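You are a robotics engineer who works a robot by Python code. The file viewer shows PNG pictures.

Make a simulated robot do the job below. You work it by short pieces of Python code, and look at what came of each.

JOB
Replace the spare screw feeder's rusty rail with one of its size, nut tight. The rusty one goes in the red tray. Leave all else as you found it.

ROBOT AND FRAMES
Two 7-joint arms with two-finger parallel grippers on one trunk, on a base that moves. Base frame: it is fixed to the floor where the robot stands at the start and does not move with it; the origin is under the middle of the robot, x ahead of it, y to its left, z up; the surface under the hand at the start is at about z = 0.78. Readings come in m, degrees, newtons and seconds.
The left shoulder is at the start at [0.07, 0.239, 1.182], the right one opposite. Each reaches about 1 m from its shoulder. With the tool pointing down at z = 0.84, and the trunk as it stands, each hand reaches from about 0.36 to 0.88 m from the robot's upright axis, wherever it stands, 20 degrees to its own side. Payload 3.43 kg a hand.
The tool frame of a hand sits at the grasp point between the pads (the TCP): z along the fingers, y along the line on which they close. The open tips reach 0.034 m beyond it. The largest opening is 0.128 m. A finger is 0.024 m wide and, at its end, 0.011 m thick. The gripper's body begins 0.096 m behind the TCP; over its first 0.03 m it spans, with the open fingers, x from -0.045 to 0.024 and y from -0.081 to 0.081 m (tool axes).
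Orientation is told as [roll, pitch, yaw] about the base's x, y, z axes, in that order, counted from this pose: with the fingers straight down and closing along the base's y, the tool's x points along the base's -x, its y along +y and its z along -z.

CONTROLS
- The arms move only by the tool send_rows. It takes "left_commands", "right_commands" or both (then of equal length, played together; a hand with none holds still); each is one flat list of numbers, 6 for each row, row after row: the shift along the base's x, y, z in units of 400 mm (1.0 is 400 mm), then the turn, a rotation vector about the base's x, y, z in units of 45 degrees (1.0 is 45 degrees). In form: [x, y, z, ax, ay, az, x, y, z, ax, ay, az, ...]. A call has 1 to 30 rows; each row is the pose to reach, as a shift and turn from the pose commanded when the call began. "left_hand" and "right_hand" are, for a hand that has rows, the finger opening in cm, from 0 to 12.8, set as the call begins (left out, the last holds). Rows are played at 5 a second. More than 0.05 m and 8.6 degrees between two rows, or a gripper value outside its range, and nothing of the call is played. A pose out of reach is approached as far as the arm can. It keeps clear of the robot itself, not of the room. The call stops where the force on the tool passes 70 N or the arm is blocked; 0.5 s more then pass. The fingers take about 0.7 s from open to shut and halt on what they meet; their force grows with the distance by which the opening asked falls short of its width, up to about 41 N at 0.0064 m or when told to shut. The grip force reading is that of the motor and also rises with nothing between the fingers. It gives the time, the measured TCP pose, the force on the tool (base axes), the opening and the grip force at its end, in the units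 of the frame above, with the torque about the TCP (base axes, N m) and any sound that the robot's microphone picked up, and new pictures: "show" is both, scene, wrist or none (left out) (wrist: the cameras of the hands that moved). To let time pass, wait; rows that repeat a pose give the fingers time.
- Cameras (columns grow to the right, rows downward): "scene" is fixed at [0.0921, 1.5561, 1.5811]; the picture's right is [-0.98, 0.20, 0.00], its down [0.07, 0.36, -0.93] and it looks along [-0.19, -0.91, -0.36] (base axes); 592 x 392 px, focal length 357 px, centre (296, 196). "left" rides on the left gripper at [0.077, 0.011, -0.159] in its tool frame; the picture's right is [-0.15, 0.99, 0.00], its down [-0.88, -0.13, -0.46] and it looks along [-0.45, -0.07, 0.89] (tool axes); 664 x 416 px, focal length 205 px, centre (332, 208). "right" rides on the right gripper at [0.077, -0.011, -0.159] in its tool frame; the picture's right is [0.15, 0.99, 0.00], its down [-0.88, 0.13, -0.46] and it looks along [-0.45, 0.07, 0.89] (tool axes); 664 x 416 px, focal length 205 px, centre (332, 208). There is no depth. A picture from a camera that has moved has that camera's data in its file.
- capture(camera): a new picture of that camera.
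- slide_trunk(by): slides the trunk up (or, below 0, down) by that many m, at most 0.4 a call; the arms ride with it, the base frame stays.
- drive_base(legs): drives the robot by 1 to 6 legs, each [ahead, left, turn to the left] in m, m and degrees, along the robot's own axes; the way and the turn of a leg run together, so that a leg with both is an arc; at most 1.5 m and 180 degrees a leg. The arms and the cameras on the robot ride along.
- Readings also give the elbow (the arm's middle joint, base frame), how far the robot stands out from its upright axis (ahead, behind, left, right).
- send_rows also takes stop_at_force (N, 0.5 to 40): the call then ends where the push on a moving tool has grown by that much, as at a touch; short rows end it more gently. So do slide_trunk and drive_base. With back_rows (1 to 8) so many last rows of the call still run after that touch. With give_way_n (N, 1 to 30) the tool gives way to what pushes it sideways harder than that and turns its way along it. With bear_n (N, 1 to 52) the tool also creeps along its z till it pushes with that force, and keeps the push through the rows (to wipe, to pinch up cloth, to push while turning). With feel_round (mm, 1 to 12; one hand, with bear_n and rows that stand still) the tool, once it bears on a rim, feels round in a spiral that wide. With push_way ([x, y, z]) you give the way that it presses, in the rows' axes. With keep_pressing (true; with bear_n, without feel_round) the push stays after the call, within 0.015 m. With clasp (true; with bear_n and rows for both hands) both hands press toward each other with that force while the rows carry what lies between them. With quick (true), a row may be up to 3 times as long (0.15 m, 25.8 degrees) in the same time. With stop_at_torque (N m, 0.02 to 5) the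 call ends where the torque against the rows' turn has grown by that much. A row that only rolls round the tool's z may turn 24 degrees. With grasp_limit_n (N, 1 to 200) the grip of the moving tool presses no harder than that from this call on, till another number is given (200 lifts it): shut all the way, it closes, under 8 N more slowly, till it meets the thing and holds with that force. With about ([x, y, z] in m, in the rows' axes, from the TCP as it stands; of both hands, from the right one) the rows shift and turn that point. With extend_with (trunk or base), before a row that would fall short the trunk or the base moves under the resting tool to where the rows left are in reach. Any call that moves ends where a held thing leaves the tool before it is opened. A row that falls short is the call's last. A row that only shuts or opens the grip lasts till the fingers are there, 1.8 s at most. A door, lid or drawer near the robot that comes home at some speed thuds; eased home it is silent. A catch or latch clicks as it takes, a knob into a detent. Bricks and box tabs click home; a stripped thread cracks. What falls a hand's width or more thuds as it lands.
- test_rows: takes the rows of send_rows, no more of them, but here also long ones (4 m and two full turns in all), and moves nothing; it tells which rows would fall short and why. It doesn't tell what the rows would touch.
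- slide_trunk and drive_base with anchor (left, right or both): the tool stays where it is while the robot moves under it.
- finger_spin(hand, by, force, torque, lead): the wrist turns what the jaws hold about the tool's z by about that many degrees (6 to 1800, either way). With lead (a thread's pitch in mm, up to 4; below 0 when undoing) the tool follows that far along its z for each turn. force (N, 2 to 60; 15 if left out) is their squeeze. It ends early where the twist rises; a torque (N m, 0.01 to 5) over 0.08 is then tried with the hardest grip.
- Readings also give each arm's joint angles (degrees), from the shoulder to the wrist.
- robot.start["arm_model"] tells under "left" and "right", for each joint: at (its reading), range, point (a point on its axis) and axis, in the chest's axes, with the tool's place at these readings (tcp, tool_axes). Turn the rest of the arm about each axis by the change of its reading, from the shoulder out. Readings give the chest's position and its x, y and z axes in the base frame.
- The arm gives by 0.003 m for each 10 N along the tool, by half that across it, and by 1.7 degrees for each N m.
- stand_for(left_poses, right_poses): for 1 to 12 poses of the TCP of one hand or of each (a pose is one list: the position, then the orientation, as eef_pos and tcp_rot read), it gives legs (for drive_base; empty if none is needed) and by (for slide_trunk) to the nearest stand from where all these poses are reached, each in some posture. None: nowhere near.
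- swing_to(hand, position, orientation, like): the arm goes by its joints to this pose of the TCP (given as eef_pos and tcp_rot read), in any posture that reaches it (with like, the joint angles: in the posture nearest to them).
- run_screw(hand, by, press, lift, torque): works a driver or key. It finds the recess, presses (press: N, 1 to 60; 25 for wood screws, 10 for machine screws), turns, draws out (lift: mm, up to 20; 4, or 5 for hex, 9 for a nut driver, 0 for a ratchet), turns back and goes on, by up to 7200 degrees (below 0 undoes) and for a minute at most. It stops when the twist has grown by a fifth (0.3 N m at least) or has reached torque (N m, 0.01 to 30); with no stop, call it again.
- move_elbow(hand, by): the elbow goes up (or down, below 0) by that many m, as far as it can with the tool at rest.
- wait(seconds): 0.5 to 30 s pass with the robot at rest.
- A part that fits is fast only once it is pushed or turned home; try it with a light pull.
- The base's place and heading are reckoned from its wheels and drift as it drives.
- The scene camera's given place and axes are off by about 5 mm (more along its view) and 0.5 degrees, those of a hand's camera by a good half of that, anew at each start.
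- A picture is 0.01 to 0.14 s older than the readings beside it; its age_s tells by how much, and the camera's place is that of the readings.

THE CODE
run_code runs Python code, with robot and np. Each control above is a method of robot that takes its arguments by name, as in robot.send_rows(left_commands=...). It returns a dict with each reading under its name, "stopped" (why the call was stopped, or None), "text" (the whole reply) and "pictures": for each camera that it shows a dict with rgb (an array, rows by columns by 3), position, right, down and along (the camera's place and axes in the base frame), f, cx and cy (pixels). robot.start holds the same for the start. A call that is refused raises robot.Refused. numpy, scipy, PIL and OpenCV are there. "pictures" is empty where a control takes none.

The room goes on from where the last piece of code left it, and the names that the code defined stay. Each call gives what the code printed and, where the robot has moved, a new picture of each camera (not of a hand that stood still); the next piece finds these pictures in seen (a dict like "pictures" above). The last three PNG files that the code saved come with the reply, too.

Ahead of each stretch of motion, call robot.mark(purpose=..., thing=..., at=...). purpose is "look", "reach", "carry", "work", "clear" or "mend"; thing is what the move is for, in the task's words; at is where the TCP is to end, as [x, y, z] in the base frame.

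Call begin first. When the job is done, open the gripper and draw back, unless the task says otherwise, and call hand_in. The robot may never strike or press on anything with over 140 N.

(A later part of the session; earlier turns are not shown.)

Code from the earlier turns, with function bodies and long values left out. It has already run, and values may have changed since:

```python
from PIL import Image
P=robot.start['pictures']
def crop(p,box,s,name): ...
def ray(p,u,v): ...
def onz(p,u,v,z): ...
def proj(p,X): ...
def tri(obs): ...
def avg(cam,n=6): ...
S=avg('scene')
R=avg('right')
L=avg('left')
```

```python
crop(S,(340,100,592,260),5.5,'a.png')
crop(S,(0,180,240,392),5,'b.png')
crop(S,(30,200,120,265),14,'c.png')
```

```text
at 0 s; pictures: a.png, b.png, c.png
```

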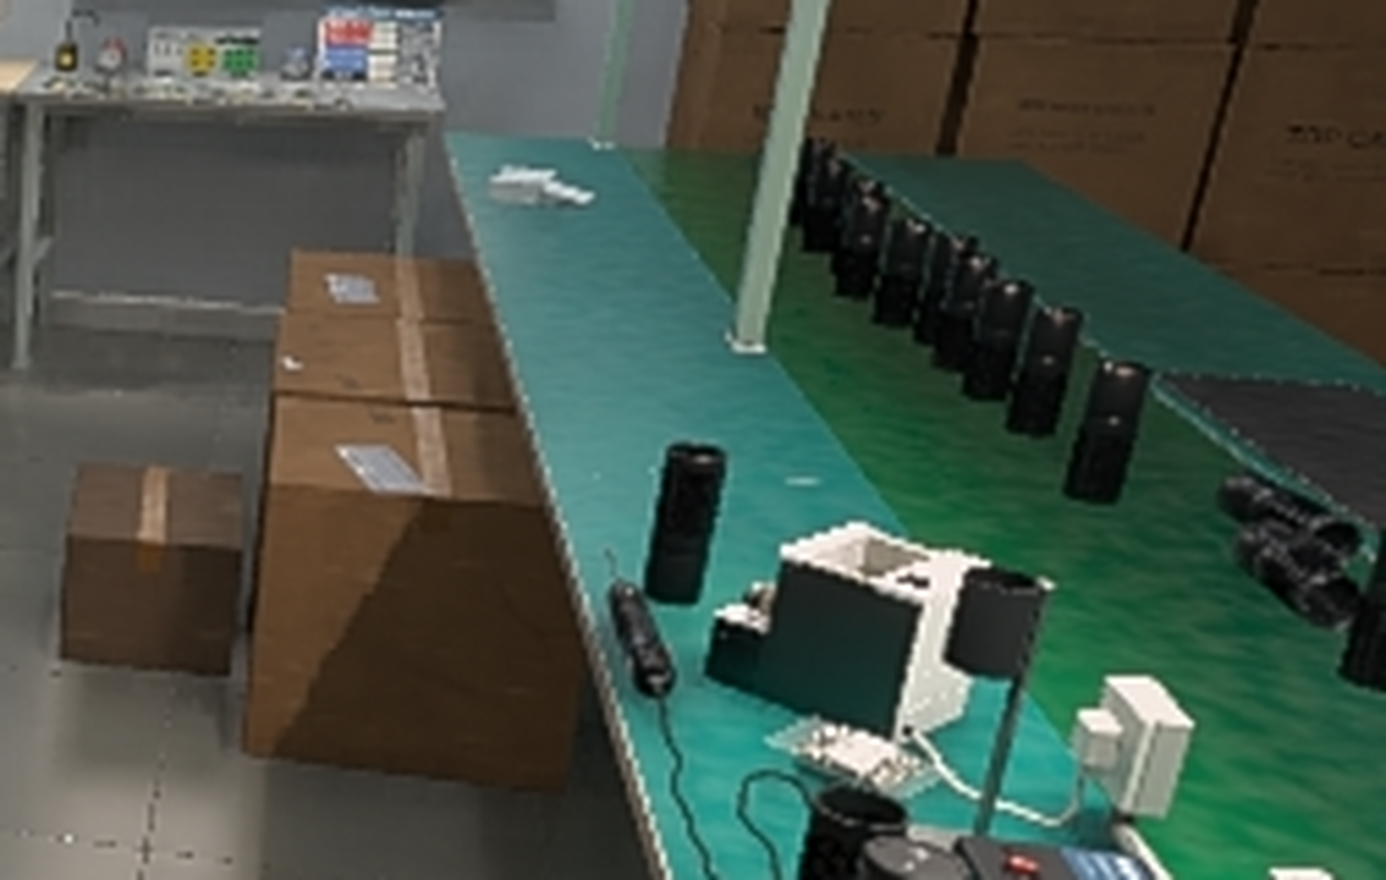

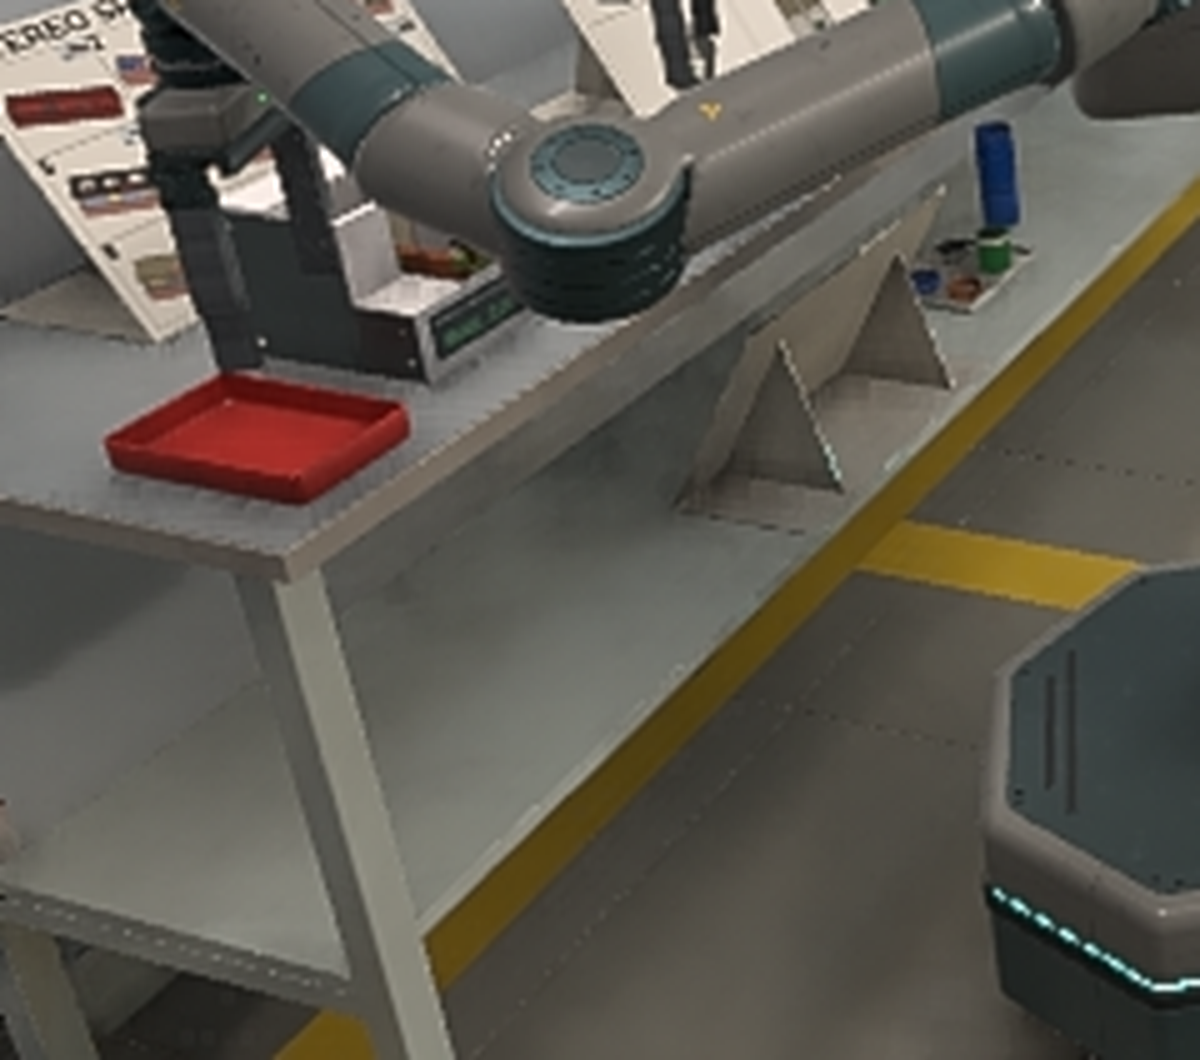

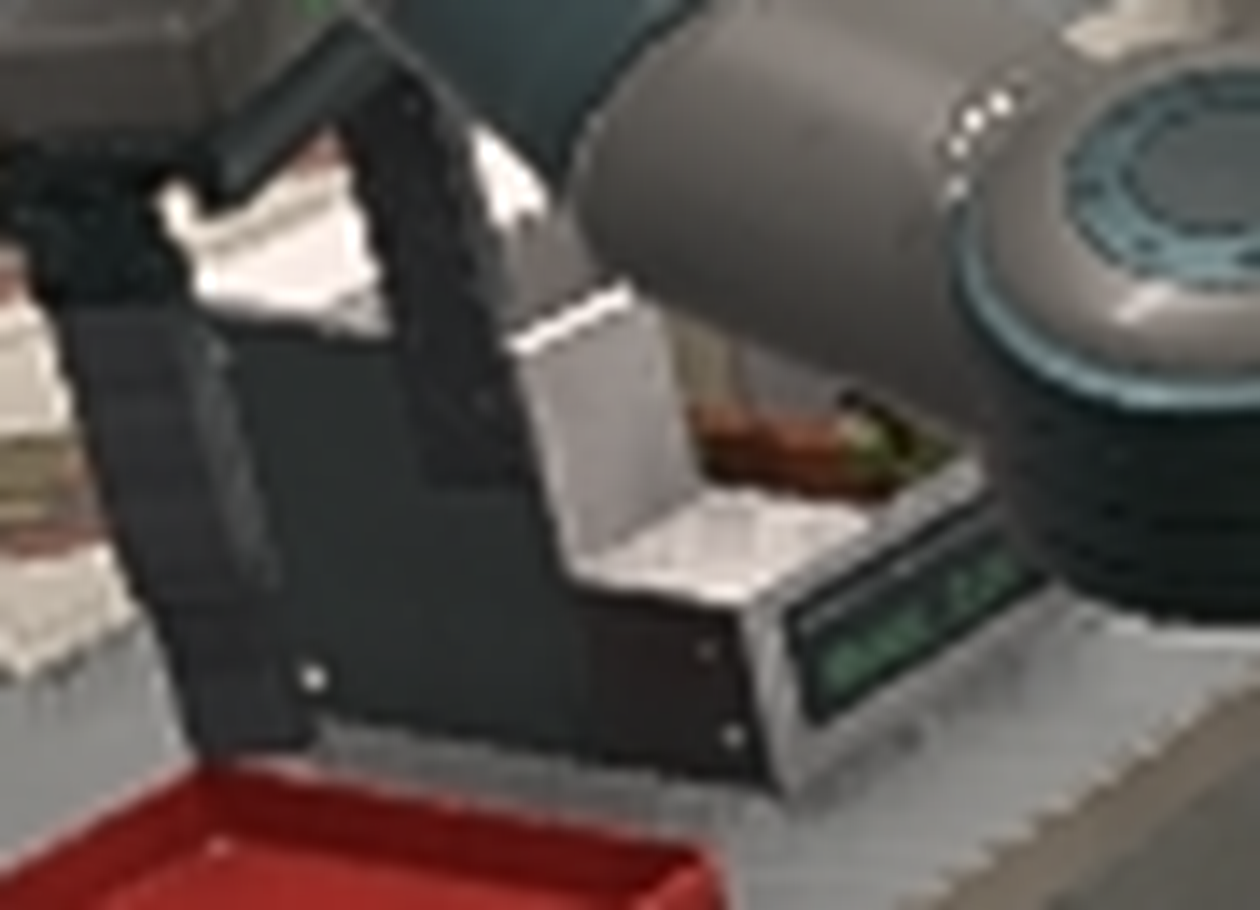

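```python
from scipy.spatial.transform import Rotation as Rot, Slerp
R0=np.diag([-1.,1,-1])
st={'r':robot.start}
def E(rpy): return Rot.from_euler('xyz',rpy,degrees=True)
cur={h:(np.array(robot.start[h+'_eef_pos']),E(robot.start[h+'_tcp_rot'])) for h in('left','right')}
def upd(r,hs=('left','right')):
    for h in hs:
        if h+'_eef_pos' in r: cur[h]=(np.array(r[h+'_eef_pos']),E(r[h+'_tcp_rot']))
    st['r']=r
def path(h,wps,step=0.04,ang=7.5,n=None):
    p0,r0=cur[h]; ps=[p0]+[np.array(w[0],float) for w in wps]; rs=[r0]
    for w in wps: rs.append(rs[-1] if w[1] is None else (w[1] if isinstance(w[1],Rot) else E(w[1])))
    out=[]
    ns=[max(1,int(np.ceil(max(np.linalg.norm(ps[i+1]-ps[i])/(wps[i][2] if len(wps[i])>2 else step),np.degrees((rs[i+1]*rs[i].inv()).magnitude())/ang)))) for i in range(len(wps))]
    if n:
        while sum(ns)<n: ns[int(np.argmax(ns))]+=1
    for i,k in enumerate(ns):
        dv=(rs[i+1]*rs[i].inv()).as_rotvec()
        for j in range(1,k+1):
            t=j/k; p=ps[i]+t*(ps[i+1]-ps[i]); r=Rot.from_rotvec(dv*t)*rs[i]
            out+=list((p-p0)/0.4)+list(np.degrees((r*r0.inv()).as_rotvec())/45)
    return [float(x) for x in out]
def rep(r,hs):
    print('t',r.get('time_s'),'stopped',r['stopped'])
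    for h in hs:
        print(h,*[f"{k}={r.get(h+'_'+k)}" for k in('eef_pos','tcp_rot','ft_force','ft_torque','width','grasp_force','joint angles','elbow')])
    for k in r:
        if 'sound' in k or 'heard' in k: print(k,r[k])
def go(h,wps,hand=None,step=0.04,ang=7.5,**kw):
    a={h+'_commands':path(h,wps,step,ang)}
    if hand is not None: a[h+'_hand']=hand
    r=robot.send_rows(**a,**kw); upd(r,[h]); print(r['text']); return r
def test(h,wps,**k): print(robot.test_rows(**{h+'_commands':path(h,wps,**k)})['text'])
C=np.array([0.699,0.315,0]);A=np.array([-0.461,-0.887,0]);N=np.array([0.887,-0.461,0]);Z=np.array([0,0,1.])
A/=np.linalg.norm(A);N/=np.linalg.norm(N)
def B(a,n,z): return C+a*A+n*N+z*Z
def toB(X): X=np.asarray(X)-C; return np.array([X@A,X@N,X[2]])
o,d=ray(S,100,160); t=(0.719-(o-C)@A)/(d@A); print(toB(o+t*d))
print(B(0.92,0.10,1.08))
test('right',[(B(0.92,0.10,1.08),[0,-35,-35])])
```

```text
[0.719  0.4405 1.051 ]
[ 0.3635 -0.5474  1.08  ]
right hand would fall short: row 6, 7, 8, 9, 10 (row 6: joint 4 at its end (1 is at the shoulder); short by 0.01 m and 2.0 degrees; the last pose is in reach with the trunk moved by -0.05 m; with extend_with the robot looks for a place from which the rows are in reach)
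at 0 s; pictures: scene
```

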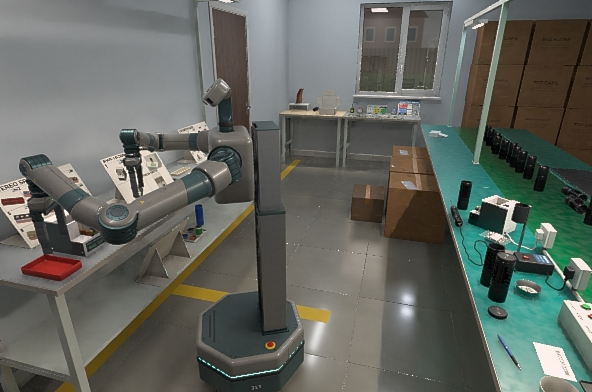

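```python
for w in [(B(0.98,0.17,1.08),[0,-33,-30]),(B(0.98,0.15,1.06),[0,-30,-28]),(B(1.0,0.17,1.1),[0,-35,-28])]:
    print(w); test('right',[w])
```

```text
(array([ 0.3979, -0.633 ,  1.08  ]), [0, -33, -30])
every row is in reach
(array([ 0.3802, -0.6237,  1.06  ]), [0, -30, -28])
every row is in reach
(array([ 0.3887, -0.6507,  1.1   ]), [0, -35, -28])
every row is in reach
at 0 s; pictures: scene
```

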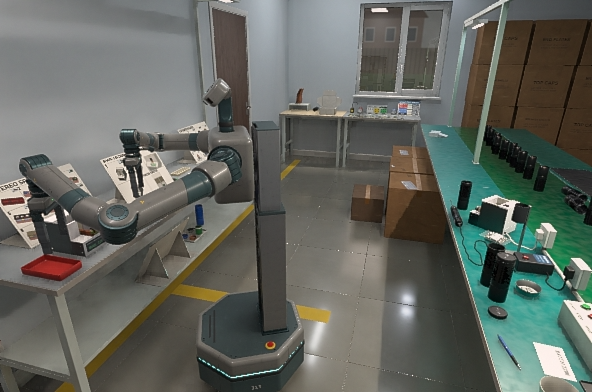

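```python
tgt=B(0.98,0.16,1.075)
robot.mark(purpose='look',thing='spare rails and rail change board',at=list(tgt))
r=go('right',[(tgt,[0,-32,-28])],step=0.045)
R1=avg('right')
def show(p,box=None,s=2,name='a.png',rot=True):
    im=Image.fromarray(p['rgb'])
    if box: im=im.crop(box)
    im=im.resize((int(im.width*s),int(im.height*s)),Image.LANCZOS)
    if rot: im=im.rotate(180)
    im.save(name)
show(R1,(100,0,564,280),3.2)
```

```text
time_s: 2.9
left_eef_pos: [0.6521, 0.3411, 1.0161]
left_tcp_rot: [0.0, 0.1, -0.1]
left_ft_force: [0.4, -0.3, 0.4]
left_ft_torque: [-0.02, -0.01, 0.04]
left_width: 0.1282
left_grasp_force: 0.1
left_joint angles: [75.1, 43.3, -53.7, 89.6, 77.8, -115.3, 40.0]
left_elbow: [0.3929, 0.5142, 1.1155]
right_eef_pos: [0.3896, -0.633, 1.0759]
right_tcp_rot: [0.1, -32.3, -27.8]
right_ft_force: [0.0, -1.0, 0.6]
right_ft_torque: [-0.01, 0.02, 0.01]
right_width: 0.1278
right_grasp_force: 0.1
right_joint angles: [85.2, 109.8, -69.4, 127.9, -102.4, 79.3, -132.7]
right_elbow: [-0.043, -0.6529, 1.2055]
right joints allow a turn about the tool's z of: [300.0, -40.0]
trunk travel left (down, up): [-0.662, 0.278]
robot x, y, heading: [0.004, -0.0014, -0.2]
stands out: [0.711, 0.299, 0.601, 0.726]
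chest position: [0.0029, -0.001, 1.1803]
chest axes: [[1.0, 0.0001, -0.0028], [-0.0001, 1.0, 0.0008], [0.0028, -0.0008, 1.0]]
at 3 s; pictures: scene, right, a.png
```

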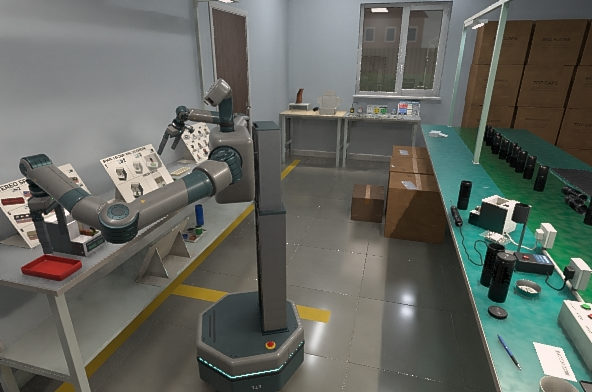

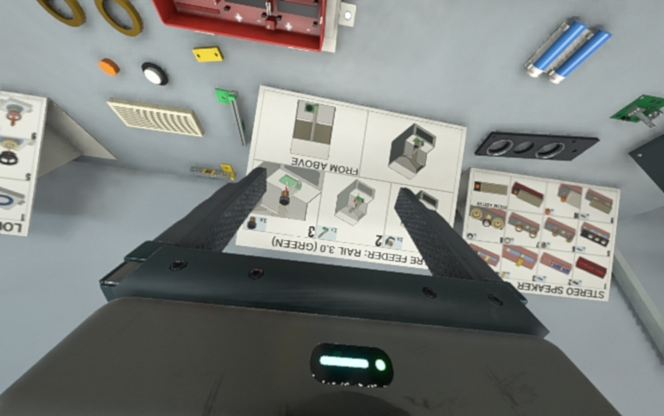

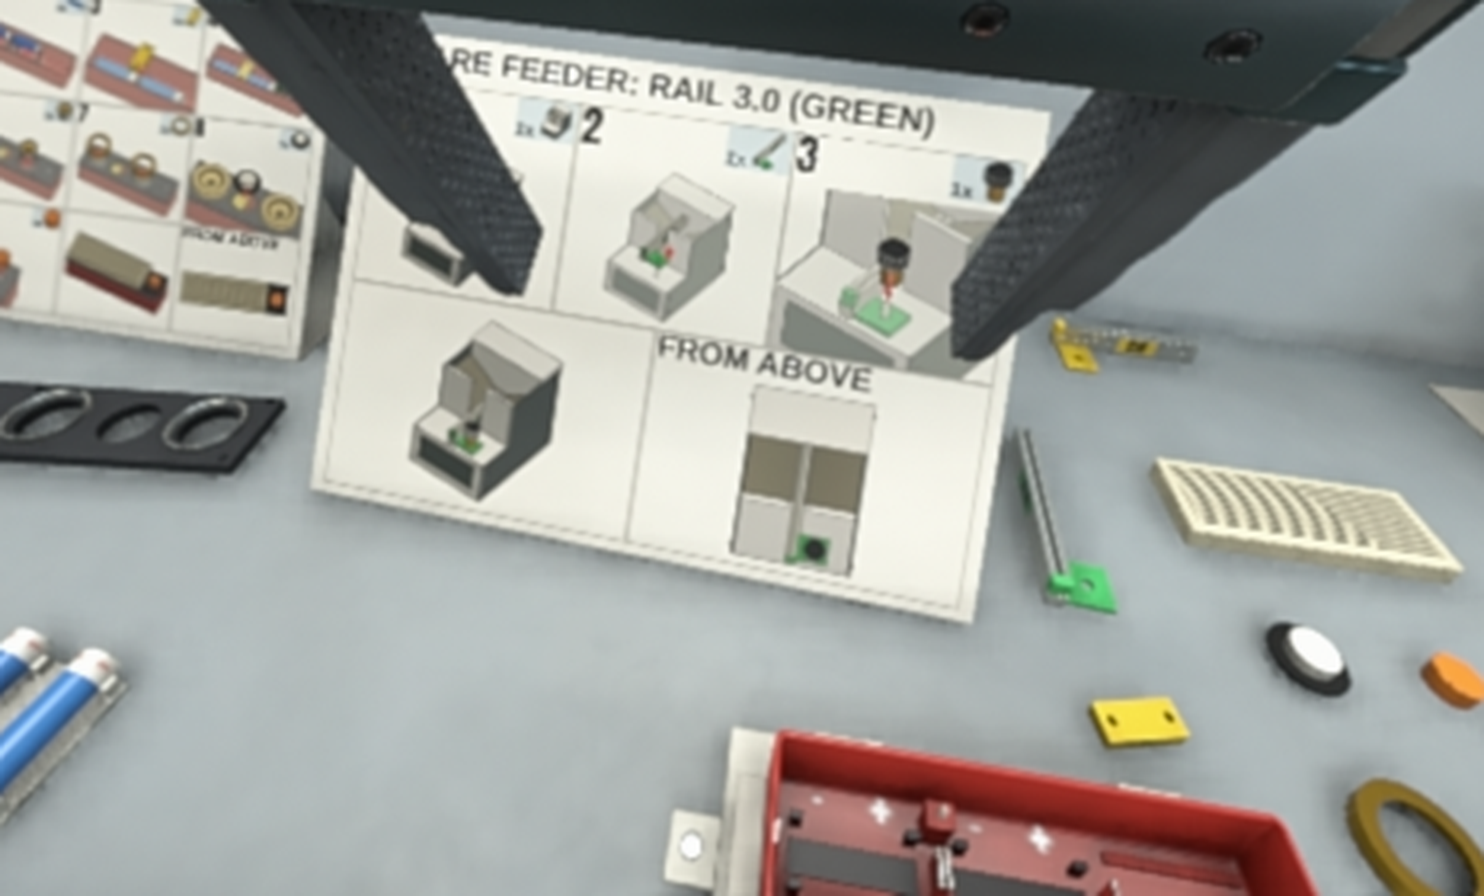

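```python
show(R1,(180,75,270,190),9,'a.png')
show(R1,(240,150,400,245),9,'b.png')
for n,uv in {'tabcorner':(215.5,88.7),'tab2':(219,103),'hole':(224,97.5),'railfront':(233,92),'railfar':(244,145),'boardBR':(260.5,85.5),'boardBL':(466,127)}.items():
    X=onz(R1,*uv,0.783);print(n,X,toB(X))
S1=avg('scene')
crop(S1,(95,110,225,210),10,'c.png')
```

```text
tabcorner [ 0.3709 -0.8918  0.783 ] [1.2222 0.2654 0.783 ]
tab2 [ 0.3959 -0.9092  0.783 ] [1.226  0.2956 0.783 ]
hole [ 0.3901 -0.8895  0.783 ] [1.2112 0.2813 0.783 ]
railfront [ 0.3871 -0.863   0.783 ] [1.1891 0.2665 0.783 ]
railfar [ 0.5037 -0.9381  0.783 ] [1.202  0.4046 0.783 ]
boardBR [ 0.3942 -0.8021  0.783 ] [1.1318 0.2447 0.783 ]
boardBL [ 0.6035 -0.4376  0.783 ] [0.7118 0.2623 0.783 ]
at 3 s; pictures: a.png, b.png, c.png
```

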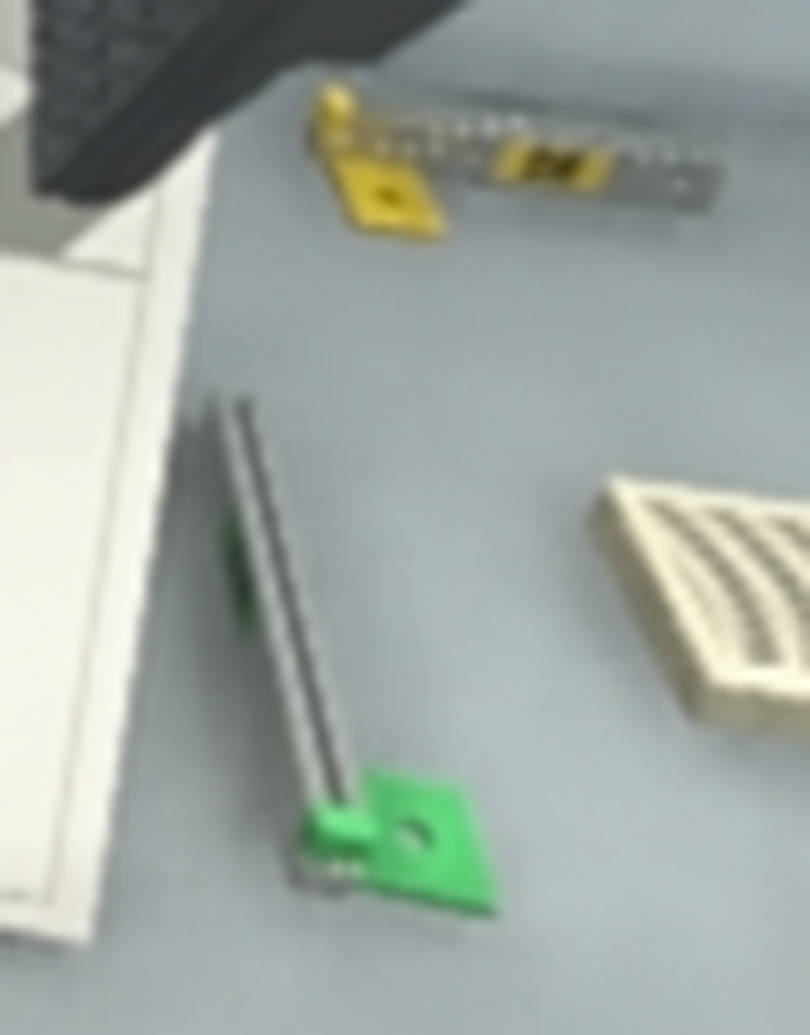

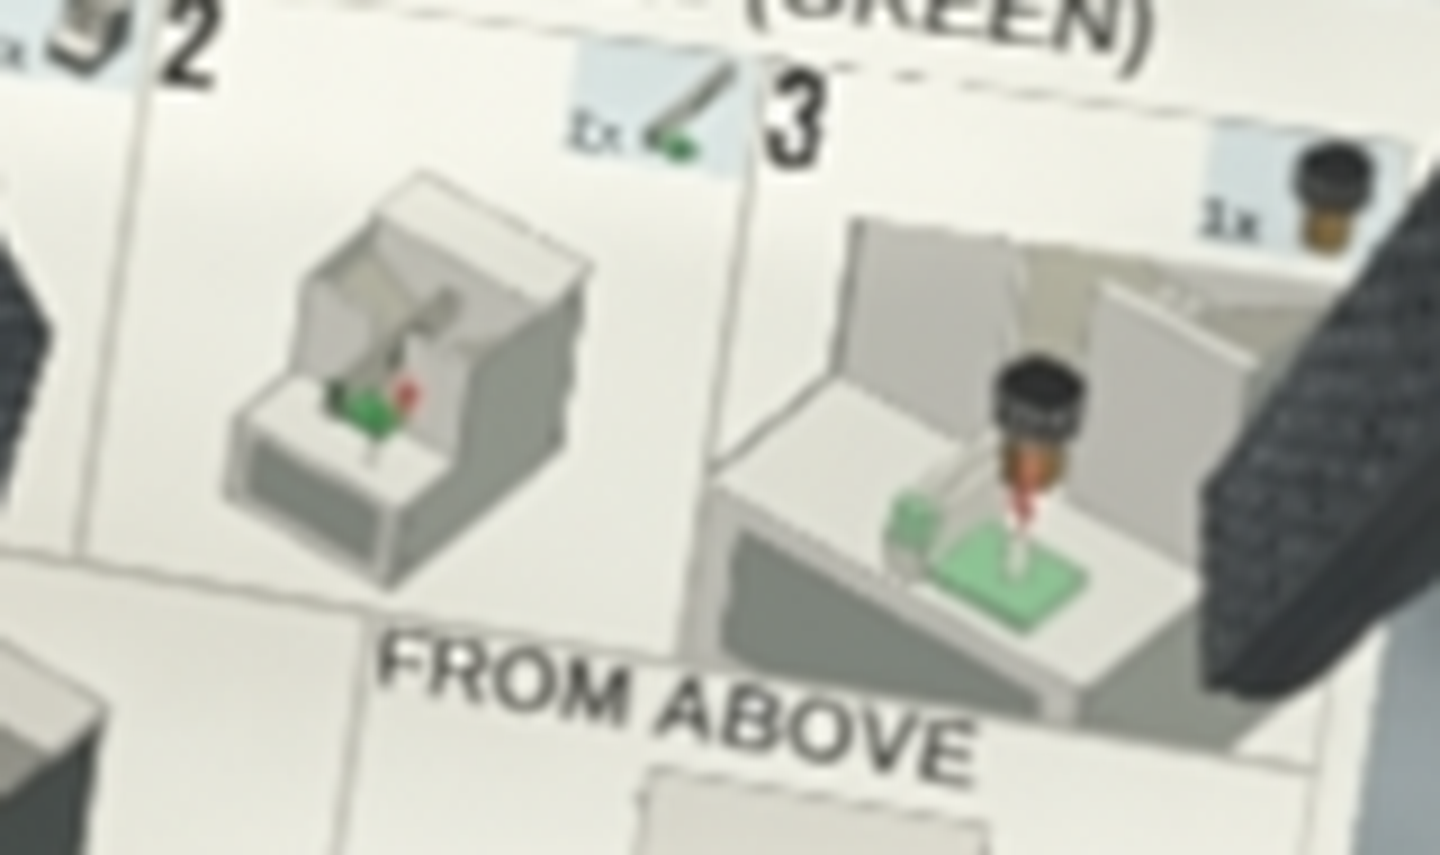

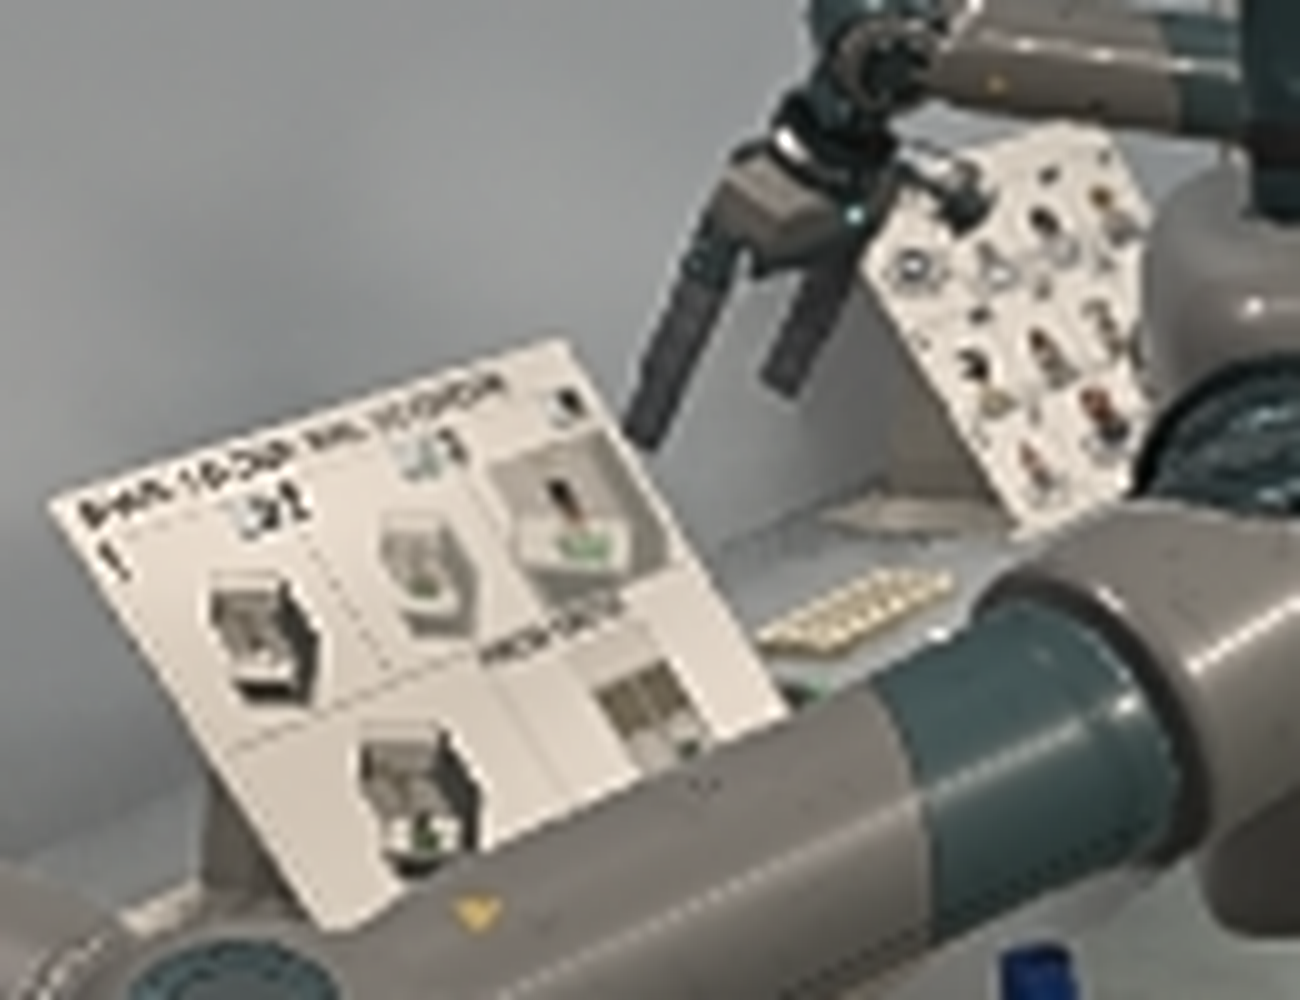

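```python
def c9(x,y): return (80+x/9,145+y/9)
def vert(p,uv,X):
    o,d=ray(p,*uv); t=((X-o)[:2]@d[:2])/(d[:2]@d[:2]); return o+t*d
BL=onz(L,*c9(1143,318),0.783);BR=onz(L,*c9(535,122),0.783)
print(BL,BR,np.linalg.norm(BL-BR),np.degrees(np.arctan2(*(BL-BR)[:2])))
TL=vert(L,c9(955,430),BL);TR=vert(L,c9(220,220),BR);print(TL,TR)
DL=onz(L,*c9(945,692),TL[2]);print('deck back',DL,np.linalg.norm(DL-TL))
WL=vert(L,c9(665,915),DL);print('wall top',WL)
for n,uv in {'slotL':(335,838),'slotR':(175,795)}.items(): print(n,onz(L,*c9(*uv),WL[2]))
print('scene BL',tri([(L,*c9(1143,318)),(S,30+778/14,200+790/14)]))
print('TL',tri([(L,*c9(955,430)),(S,30+742/14,200+607/14)]))
print('TR',tri([(L,*c9(220,220)),(R,180+920/4,100+573/4)]))
print('BR',tri([(L,*c9(535,122)),(R,180+879/4,100+500/4)]))
show(R,(390,225,450,285),14,'a.png',False)
for n,uv in {'trayFR':(238,168),'trayFL':(296,184),'trayBL':(276,261)}.items(): X=onz(L,*uv,0.8);print(n,X,toB(X))
for n,uv in {'trayFR':(82,261),'trayFL':(60,275),'trayBL':(21,268.5),'trayBR':(45,255)}.items(): X=onz(S,*uv,0.8);print(n,X,toB(X))
```

```text
[0.6753 0.0854 0.783 ] [ 0.6151 -0.0236  0.783 ] 0.12451874185376693 28.955824209654406
[0.6748 0.0852 0.8484] [ 0.6162 -0.0234  0.8514]
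deck back [0.7292 0.056  0.8484] 0.06174875287102347
wall top [0.7289 0.0559 0.9222]
slotL [0.7061 0.0104 0.9222]
slotR [ 0.6944 -0.0102  0.9222]
scene BL (array([0.678 , 0.1041, 0.8048]), [array([3.7, 3.7]), array([ 2.4, -0.7])])
TL (array([0.6769, 0.1029, 0.8655]), [array([4.2, 3.8]), array([ 2.2, -0.7])])
TR (array([ 0.6162, -0.0237,  0.8511]), [array([ 0. , -0.1]), array([-0.,  0.])])
BR (array([ 0.6161, -0.0223,  0.7852]), [array([-0. ,  0.7]), array([ 0.3, -0.6])])
trayFR [0.6567 0.1642 0.8   ] [0.1533 0.0319 0.8   ]
trayFL [0.7034 0.2639 0.8   ] [0.0433 0.0275 0.8   ]
trayBL [0.8845 0.1738 0.8   ] [0.0397 0.2297 0.8   ]
trayFR [0.6919 0.1357 0.8   ] [0.1624 0.0764 0.8   ]
trayFL [0.7401 0.2285 0.8   ] [0.0578 0.0764 0.8   ]
trayBL [0.9091 0.1471 0.8   ] [0.0521 0.2638 0.8   ]
trayBR [0.8612 0.0518 0.8   ] [0.1588 0.2653 0.8   ]
at 3 s; pictures: a.png
```

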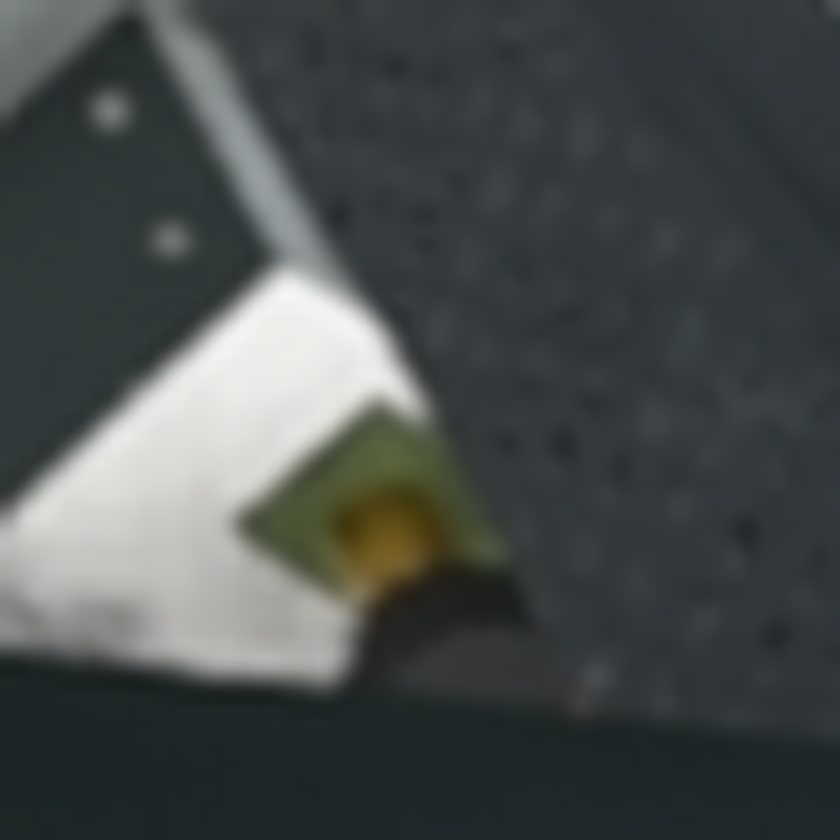

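```python
nb=onz(R,417.9,263.2,0.855);print(nb, vert(L,c9(275,462),nb))
print('tab FR',tri([(L,*c9(357,308)),(R,390+380/14,225+402/14)]))
Ff=(TL+TR)/2; fy=(TL-TR);fy[2]=0;fy/=np.linalg.norm(fy);fx=np.array([fy[1],-fy[0],0]);print(Ff,fx,np.degrees(np.arctan2(fx[1],fx[0])))
def toF(X): X=np.asarray(X); return np.array([(X-Ff)@fx,(X-Ff)@fy,X[2]])
def F(x,y,z): X=Ff+x*fx+y*fy; X[2]=z; return X
def onpl(p,uv,X0,n): o,d=ray(p,*uv); return o+d*((X0-o)@n)/(d@n)
print('nut',toF(nb))
print('groove',toF(onpl(L,c9(497,440),Ff,fy)),toF(onpl(L,c9(525,700),Ff,fy)),'stop top',toF(onpl(L,c9(490,405),Ff,fy)))
rp=[list(F(0.03,0,0.89))+[0,0,-28.5],list(F(0.03,0,1.0))+[0,0,-28.5],list(B(0.1,0.09,0.825))+[0,0,-28],list(B(0.1,0.09,1.0))+[0,0,-28],list(B(1.19,0.29,0.82))+[0,0,-28],list(B(1.19,0.29,0.95))+[0,0,-28]]
lp=[list(nb[:2])+[0.915,0,0,y] for y in(-90,-28,60)]
rp=[[float(x) for x in p] for p in rp];lp=[[float(x) for x in p] for p in lp]
print(robot.stand_for(left_poses=lp,right_poses=rp)['text'])
```

```text
[0.6564 0.0037 0.855 ] [0.6511 0.0026 0.889 ]
tab FR (array([ 0.6344, -0.0053,  0.855 ]), [array([-0.,  0.]), array([-0., -0.])])
[0.6455 0.0309 0.8499] [ 0.8802 -0.4746  0.    ] -28.33436104672747
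nut [ 0.0225 -0.0187  0.855 ]
groove [ 0.0133 -0.      0.8731] [ 0.0712 -0.      0.8716] stop top [ 0.0058 -0.      0.8739]
legs: [[0.225, -0.075, 0.0], [0.0, 0.0, 15.0]]
by: 0.0
at 3 s; pictures: scene
```

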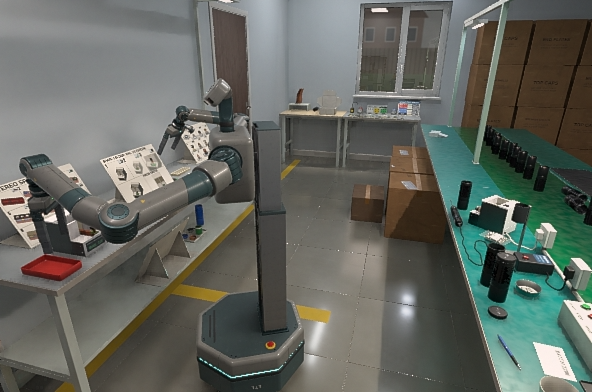

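```python
for i,p in enumerate(rp): print(i,np.round(p,3),robot.stand_for(right_poses=[p])['text'].replace('\n',' '))
print(robot.stand_for(left_poses=lp)['text'])
from scipy.optimize import least_squares
AM=robot.start['arm_model']
def fk(h,q):
    m=AM[h];Rm=np.eye(3);t=np.zeros(3);pts=[]
    for i in range(7):
        p=np.array(m['point'][i]);a=np.array(m['axis'][i]);a=a/np.linalg.norm(a)
        pts.append(Rm@p+t)
        Ri=Rot.from_rotvec(a*np.radians(q[i]-m['at'][i])).as_matrix()
        t=t+Rm@(p-Ri@p);Rm=Rm@Ri
    return Rm@np.array(m['tcp'])+t,Rm@np.array(m['tool_axes']).T,pts
def ik(h,pos,rpy,base=(0.004,0,0),cz=1.181,q0=None):
    Rb=E([0,0,base[2]]).as_matrix();p=Rb.T@(np.array(pos)-[base[0],base[1],cz]);Rt=Rb.T@E(rpy).as_matrix()@R0
    rg=np.array(AM[h]['range']);q0=np.clip(np.array(q0 if q0 is not None else AM[h]['at']),rg[:,0]+1,rg[:,1]-1)
    def f(q):
        a,b,_=fk(h,q);return np.r_[(a-p)*100,Rot.from_matrix(b@Rt.T).as_rotvec()*20,(q-q0)*0.001]
    s=least_squares(f,q0,bounds=(rg[:,0],rg[:,1]));return np.round(s.x),round(float(np.linalg.norm(s.fun[:6])),3),np.round(fk(h,s.x)[2][3],2)
print(fk('right',r['right_joint angles'])[0]+r['chest position'])
for base in [(0.13,0.02,0),(0.12,0.0,15)]:
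    print(base,toB([base[0],base[1],0]))
    for p in rp: print(ik('right',p[:3],p[3:],base))
    for p in lp: print('L',ik('left',p[:3],p[3:],base))
# base outline / lower shelf
for uv in [(355,68),(415,76),(470,42),(490,0),(326,8)]: print([np.round(onz(R,*uv,z),3) for z in(0.05,0.2,0.3)])
```

```text
0 [  0.672   0.017   0.89    0.      0.    -28.5  ] legs: [[0.075, 0.0, 0.0]] by: 0.0
1 [  0.672   0.017   1.      0.      0.    -28.5  ] legs: [[0.075, 0.0, 0.0]] by: 0.0
2 [  0.733   0.185   0.825   0.      0.    -28.   ] legs: [[0.15, 0.15, 0.0]] by: 0.0
3 [  0.733   0.185   1.      0.      0.    -28.   ] legs: [[0.15, 0.15, 0.0]] by: 0.0
4 [  0.408  -0.875   0.82    0.      0.    -28.   ] legs: [[0.0, -0.15, 0.0]] by: 0.0
5 [  0.408  -0.875   0.95    0.      0.    -28.   ] legs: [[0.075, -0.075, 0.0]] by: 0.0
legs: [[0.075, 0.0, 0.0]]
by: 0.0
[ 0.3854 -0.6338  1.0781]
(0.13, 0.02, 0) [ 0.5242 -0.3688  0.    ]
(array([  73.,   16.,  -76.,  102., -104.,  102.,  -69.]), 0.0, array([ 0.47, -0.33, -0.12]))
(array([ 83.,  15., -73., 102., -93., 107., -66.]), 0.0, array([ 0.48, -0.32, -0.04]))
(array([  73.,   -8.,  -83.,   64., -109.,   91.,  -80.]), 0.0, array([ 0.47, -0.14, -0.12]))
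(array([ 87.,  -9., -76.,  67., -98., 102., -77.]), 0.0, array([ 0.48, -0.14, -0.01]))
(array([  87.,   99., -110.,   72.,  -90.,   66., -172.]), 3.711, array([ 0.02, -0.67, -0.01]))
(array([  69.,  103.,  -77.,   75.,  -90.,   82., -172.]), 3.868, array([ 0.  , -0.66,  0.03]))
L (array([  71.,   13.,  -72.,  104.,   75., -107.,   -4.]), 0.0, array([ 0.47,  0.3 , -0.12]))
L (array([  68.,   11.,  -67.,  104.,   72., -112.,   56.]), 0.0, array([ 0.46,  0.29, -0.15]))
L (array([  65.,   10.,  -64.,  104.,   70., -115.,  143.]), 0.0, array([ 0.46,  0.29, -0.16]))
(0.12, 0.0, 15) [ 0.5465 -0.3685  0.    ]
(array([  70.,   32.,  -73.,  112., -103.,  102.,  -61.]), 0.0, array([ 0.43, -0.44, -0.12]))
(array([ 81.,  31., -70., 112., -91., 107., -57.]), 0.0, array([ 0.44, -0.44, -0.04]))
(array([  71.,    9.,  -79.,   77., -110.,   94.,  -71.]), 0.0, array([ 0.47, -0.27, -0.13]))
(array([ 85.,   9., -74.,  79., -98., 105., -68.]), 0.0, array([ 0.49, -0.27, -0.03]))
(array([  84.,  119., -111.,   76.,  -90.,   63., -172.]), 4.185, array([-0.12, -0.63,  0.01]))
(array([  79.,  123.,  -90.,   79.,  -90.,   80., -172.]), 4.485, array([-0.14, -0.62,  0.04]))
L (array([  74.,   -2.,  -75.,   90.,   74., -105.,  -17.]), 0.0, array([ 0.48,  0.19, -0.11]))
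L (array([  71.,   -3.,  -71.,   90.,   70., -109.,   44.]), 0.0, array([ 0.47,  0.18, -0.13]))
L (array([  66.,   -5.,  -65.,   90.,   64., -115.,  129.]), 0.0, array([ 0.46,  0.17, -0.16]))
[array([ 0.257, -0.115,  0.05 ]), array([ 0.278, -0.127,  0.2  ]), array([ 0.292, -0.134,  0.3  ])]
[array([0.247, 0.161, 0.05 ]), array([0.27 , 0.112, 0.2  ]), array([0.284, 0.08 , 0.3  ])]
[array([0.095, 0.354, 0.05 ]), array([0.138, 0.279, 0.2  ]), array([0.166, 0.229, 0.3  ])]
[array([-0.043,  0.373,  0.05 ]), array([0.019, 0.296, 0.2  ]), array([0.06 , 0.244, 0.3  ])]
[array([ 0.076, -0.271,  0.05 ]), array([ 0.121, -0.261,  0.2  ]), array([ 0.152, -0.254,  0.3  ])]
at 3 s; pictures: scene
```

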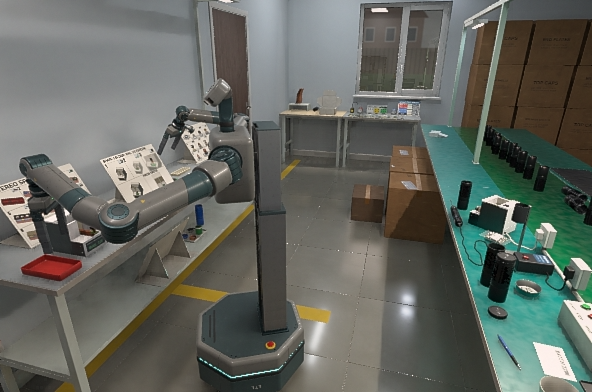

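```python
def r9(x,y): return (270-x/9,190-y/9)
g1=onz(R1,*r9(338,795),0.805);g2=onz(R1,*r9(238,400),0.805);print(g1,g2,np.linalg.norm(g2-g1),np.degrees(np.arctan2(*(g2-g1)[[1,0]])),toB(g1),toB(g2))
gy=np.degrees(np.arctan2(*(g2-g1)[[1,0]]));gp=g1+(g2-g1)/np.linalg.norm(g2-g1)*0.033
for base in [(0.11,-0.02,0),(0.10,-0.04,0),(0.09,-0.06,0),(0.09,-0.06,10),(0.08,-0.08,10)]:
    print(base,toB([base[0],base[1],0]))
    for p in [rp[0],rp[2],list(gp[:2])+[0.825,0,0,gy],list(gp[:2])+[0.97,0,0,gy]]: print(ik('right',p[:3],p[3:],base))
    for p in lp[1:2]: print('L',ik('left',p[:3],p[3:],base))
# board right top corner
print(toB(tri([(R1,564-1050/3.2,280-112/3.2),(S1,95+56.3,110+34)])[0]))
```

```text
[ 0.3941 -0.8617  0.805 ] [ 0.4905 -0.9195  0.805 ] 0.1124583115664433 -30.938887901675457 [1.1847 0.2721 0.805 ] [1.1915 0.3843 0.805 ]
(0.11, -0.02, 0) [ 0.5689 -0.3681  0.    ]
(array([  74.,   11.,  -77.,   94., -105.,  101.,  -71.]), 0.0, array([ 0.48, -0.29, -0.11]))
(array([  75.,  -16.,  -84.,   49., -108.,   89.,  -87.]), 0.001, array([ 0.45, -0.09, -0.1 ]))
(array([ 108.,   98., -124.,   71.,  -90.,   73., -172.]), 1.489, array([ 0.04, -0.67, -0.03]))
(array([  77.,  100.,  -77.,   74.,  -90.,   90., -172.]), 1.421, array([ 0.02, -0.67,  0.02]))
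L (array([  68.,   16.,  -66.,  104.,   72., -111.,   52.]), 0.0, array([ 0.46,  0.33, -0.14]))
(0.1, -0.04, 0) [ 0.5912 -0.3678  0.    ]
(array([  75.,    8.,  -78.,   90., -105.,  100.,  -72.]), 0.0, array([ 0.48, -0.27, -0.1 ]))
(array([  75.,  -22.,  -84.,   39., -107.,   87.,  -92.]), 0.001, array([ 0.44, -0.05, -0.09]))
(array([ 113.,   98., -128.,   73.,  -90.,   74., -172.]), 0.617, array([ 0.04, -0.67, -0.03]))
(array([  82.,   99.,  -80.,   75.,  -90.,   92., -172.]), 0.458, array([ 0.03, -0.67,  0.01]))
L (array([  68.,   18.,  -65.,  104.,   73., -111.,   49.]), 0.0, array([ 0.46,  0.35, -0.14]))
(0.09, -0.06, 0) [ 0.6136 -0.3674  0.    ]
(array([  75.,    5.,  -78.,   86., -105.,   99.,  -73.]), 0.0, array([ 0.48, -0.24, -0.1 ]))
(array([  78.,  -23.,  -90.,   36., -101.,   82.,  -92.]), 1.089, array([ 0.44, -0.04, -0.08]))
(array([  67.,   96.,  -91.,   75.,  -81.,   68., -171.]), 0.001, array([ 0.06, -0.67,  0.  ]))
(array([  78.,   99.,  -77.,   78.,  -88.,   92., -170.]), 0.0, array([ 0.03, -0.67,  0.01]))
L (array([  68.,   21.,  -64.,  103.,   73., -111.,   47.]), 0.0, array([ 0.45,  0.36, -0.14]))
(0.09, -0.06, 10) [ 0.6136 -0.3674  0.    ]
(array([  73.,   17.,  -75.,   96., -105.,  101.,  -67.]), 0.0, array([ 0.47, -0.34, -0.11]))
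(array([  75.,   -9.,  -82.,   49., -108.,   88.,  -84.]), 0.001, array([ 0.47, -0.14, -0.1 ]))
(array([  97.,  112., -112.,   77.,  -90.,   74., -172.]), 0.522, array([-0.06, -0.65, -0.03]))
(array([  87.,  113.,  -85.,   80.,  -90.,   92., -172.]), 0.396, array([-0.07, -0.65,  0.01]))
L (array([  70.,    9.,  -68.,   94.,   71., -109.,   40.]), 0.0, array([ 0.47,  0.27, -0.13]))
(0.08, -0.08, 10) [ 0.6359 -0.3671  0.    ]
(array([  74.,   15.,  -76.,   91., -105.,  100.,  -68.]), 0.0, array([ 0.47, -0.32, -0.1 ]))
(array([  76.,  -15.,  -82.,   39., -107.,   87.,  -89.]), 0.001, array([ 0.46, -0.1 , -0.09]))
(array([  81.,  109., -106.,   80.,  -82.,   67., -171.]), 0.001, array([-0.05, -0.65,  0.01]))
(array([  85.,  113.,  -84.,   83.,  -88.,   92., -170.]), 0.0, array([-0.07, -0.65,  0.02]))
L (array([  71.,   10.,  -68.,   93.,   71., -109.,   38.]), 0.0, array([ 0.47,  0.29, -0.13]))
[1.1498 0.4294 1.0401]
at 3 s; pictures: none, as the robot has not moved
```

```python
for tilt in (-10,-15):
  for base in [(0.105,-0.04,0),(0.095,-0.06,0),(0.095,-0.06,8),(0.085,-0.08,8)]:
    print(tilt,base,toB([base[0],base[1],0]))
    for p in [list(B(0.095,0.095,0.82))+[0,tilt,-28],list(gp[:2])+[0.82,0,tilt,gy],list(gp[:2])+[0.97,0,tilt,gy]]: print('  ',ik('right',p[:3],p[3:],base))
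```

```text
-10 (0.105, -0.04, 0) [ 0.5889 -0.3634  0.    ]
   (array([  75.,  -22.,  -88.,   45., -115.,   87.,  -84.]), 0.001, array([ 0.44, -0.05, -0.09]))
   (array([  73.,  101.,  -99.,   80.,  -83.,   55., -172.]), 0.001, array([ 0.01, -0.67,  0.01]))
   (array([  82.,  106.,  -82.,   83.,  -90.,   81., -171.]), 0.0, array([-0.02, -0.66,  0.02]))
-10 (0.095, -0.06, 0) [ 0.6113 -0.363   0.    ]
   (array([  76.,  -23.,  -90.,   43., -113.,   83.,  -85.]), 1.133, array([ 0.44, -0.04, -0.09]))
   (array([  72.,  101.,  -98.,   84.,  -86.,   55., -167.]), 0.001, array([ 0.01, -0.67,  0.01]))
   (array([  82.,  106.,  -82.,   87.,  -90.,   81., -167.]), 0.0, array([-0.02, -0.66,  0.02]))
-10 (0.095, -0.06, 8) [ 0.6113 -0.363   0.    ]
   (array([  75.,  -14.,  -86.,   50., -115.,   88.,  -80.]), 0.001, array([ 0.46, -0.11, -0.1 ]))
   (array([  84.,  113., -109.,   84.,  -87.,   57., -170.]), 0.001, array([-0.07, -0.65,  0.  ]))
   (array([  88.,  117.,  -86.,   87.,  -91.,   82., -170.]), 0.0, array([-0.1 , -0.64,  0.01]))
-10 (0.085, -0.08, 8) [ 0.6336 -0.3627  0.    ]
   (array([  76.,  -19.,  -87.,   39., -114.,   85.,  -85.]), 0.001, array([ 0.45, -0.07, -0.09]))
   (array([  82.,  112., -107.,   88.,  -88.,   56., -166.]), 0.001, array([-0.07, -0.65,  0.01]))
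   (array([  87.,  117.,  -86.,   91.,  -91.,   82., -167.]), 0.0, array([-0.1 , -0.64,  0.01]))
-15 (0.105, -0.04, 0) [ 0.5889 -0.3634  0.    ]
   (array([  75.,  -22.,  -90.,   48., -118.,   87.,  -81.]), 0.001, array([ 0.44, -0.05, -0.1 ]))
   (array([  75.,  104., -102.,   84.,  -86.,   49., -169.]), 0.001, array([-0.  , -0.66,  0.01]))
   (array([  84.,  108.,  -84.,   87.,  -91.,   76., -170.]), 0.0, array([-0.04, -0.66,  0.01]))
-15 (0.095, -0.06, 0) [ 0.6113 -0.363   0.    ]
   (array([  75.,  -23.,  -90.,   46., -119.,   84.,  -82.]), 1.172, array([ 0.43, -0.04, -0.09]))
   (array([  73.,  104., -101.,   87.,  -89.,   49., -164.]), 0.001, array([-0.  , -0.66,  0.01]))
   (array([  83.,  108.,  -84.,   91.,  -92.,   76., -166.]), 0.0, array([-0.04, -0.66,  0.02]))
-15 (0.095, -0.06, 8) [ 0.6113 -0.363   0.    ]
   (array([  75.,  -14.,  -88.,   52., -119.,   89.,  -77.]), 0.001, array([ 0.46, -0.1 , -0.1 ]))
   (array([  85.,  115., -110.,   87.,  -90.,   51., -168.]), 0.001, array([-0.09, -0.64,  0.  ]))
   (array([  90.,  119.,  -87.,   91.,  -93.,   78., -169.]), 0.0, array([-0.12, -0.63,  0.  ]))
-15 (0.085, -0.08, 8) [ 0.6336 -0.3627  0.    ]
   (array([  76.,  -19.,  -89.,   42., -117.,   86.,  -81.]), 0.001, array([ 0.45, -0.07, -0.09]))
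   (array([  83.,  115., -109.,   91.,  -92.,   50., -163.]), 0.001, array([-0.09, -0.64,  0.01]))
   (array([  89.,  119.,  -87.,   95.,  -93.,   78., -165.]), 0.0, array([-0.12, -0.63,  0.  ]))
at 3 s; pictures: none, as the robot has not moved
```

```python
robot.mark(purpose='reach',thing='nut of the spare screw feeder',at=[0.72,0.326,1.016])
r=robot.drive_base(legs=[[0.091,-0.062,4.2]]);upd(r);print(r['text'])
L1=avg('left');R2=avg('right')
show(L1,(0,60,330,260),4,'a.png',False)
show(R2,(100,0,400,200),4.5,'b.png')
```

```text
time_s: 4.8
left_eef_pos: [0.7211, 0.3266, 1.0156]
left_tcp_rot: [0.0, 0.0, 4.1]
left_ft_force: [-0.3, -0.2, -0.1]
left_ft_torque: [-0.01, 0.02, 0.01]
left_width: 0.1282
left_grasp_force: 0.1
left_joint angles: [75.1, 43.4, -53.7, 89.7, 77.9, -115.3, 40.1]
left_elbow: [0.4494, 0.4839, 1.1157]
right_eef_pos: [0.5312, -0.6638, 1.0754]
right_tcp_rot: [-0.1, -32.3, -23.7]
right_ft_force: [-0.3, -0.3, 1.3]
right_ft_torque: [0.01, -0.03, -0.01]
right_width: 0.1278
right_grasp_force: 0.1
right_joint angles: [85.1, 110.0, -69.5, 128.1, -102.5, 79.2, -132.6]
right_elbow: [0.0993, -0.7163, 1.202]
trunk travel left (down, up): [-0.662, 0.278]
robot x, y, heading: [0.1006, -0.0614, 4.2]
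stands out: [0.71, 0.299, 0.601, 0.725]
chest position: [0.0992, -0.0613, 1.1824]
chest axes: [[0.9973, 0.0733, -0.0022], [-0.0733, 0.9973, 0.0006], [0.0022, -0.0004, 1.0]]
at 5 s; pictures: scene, right, left, a.png, b.png
```

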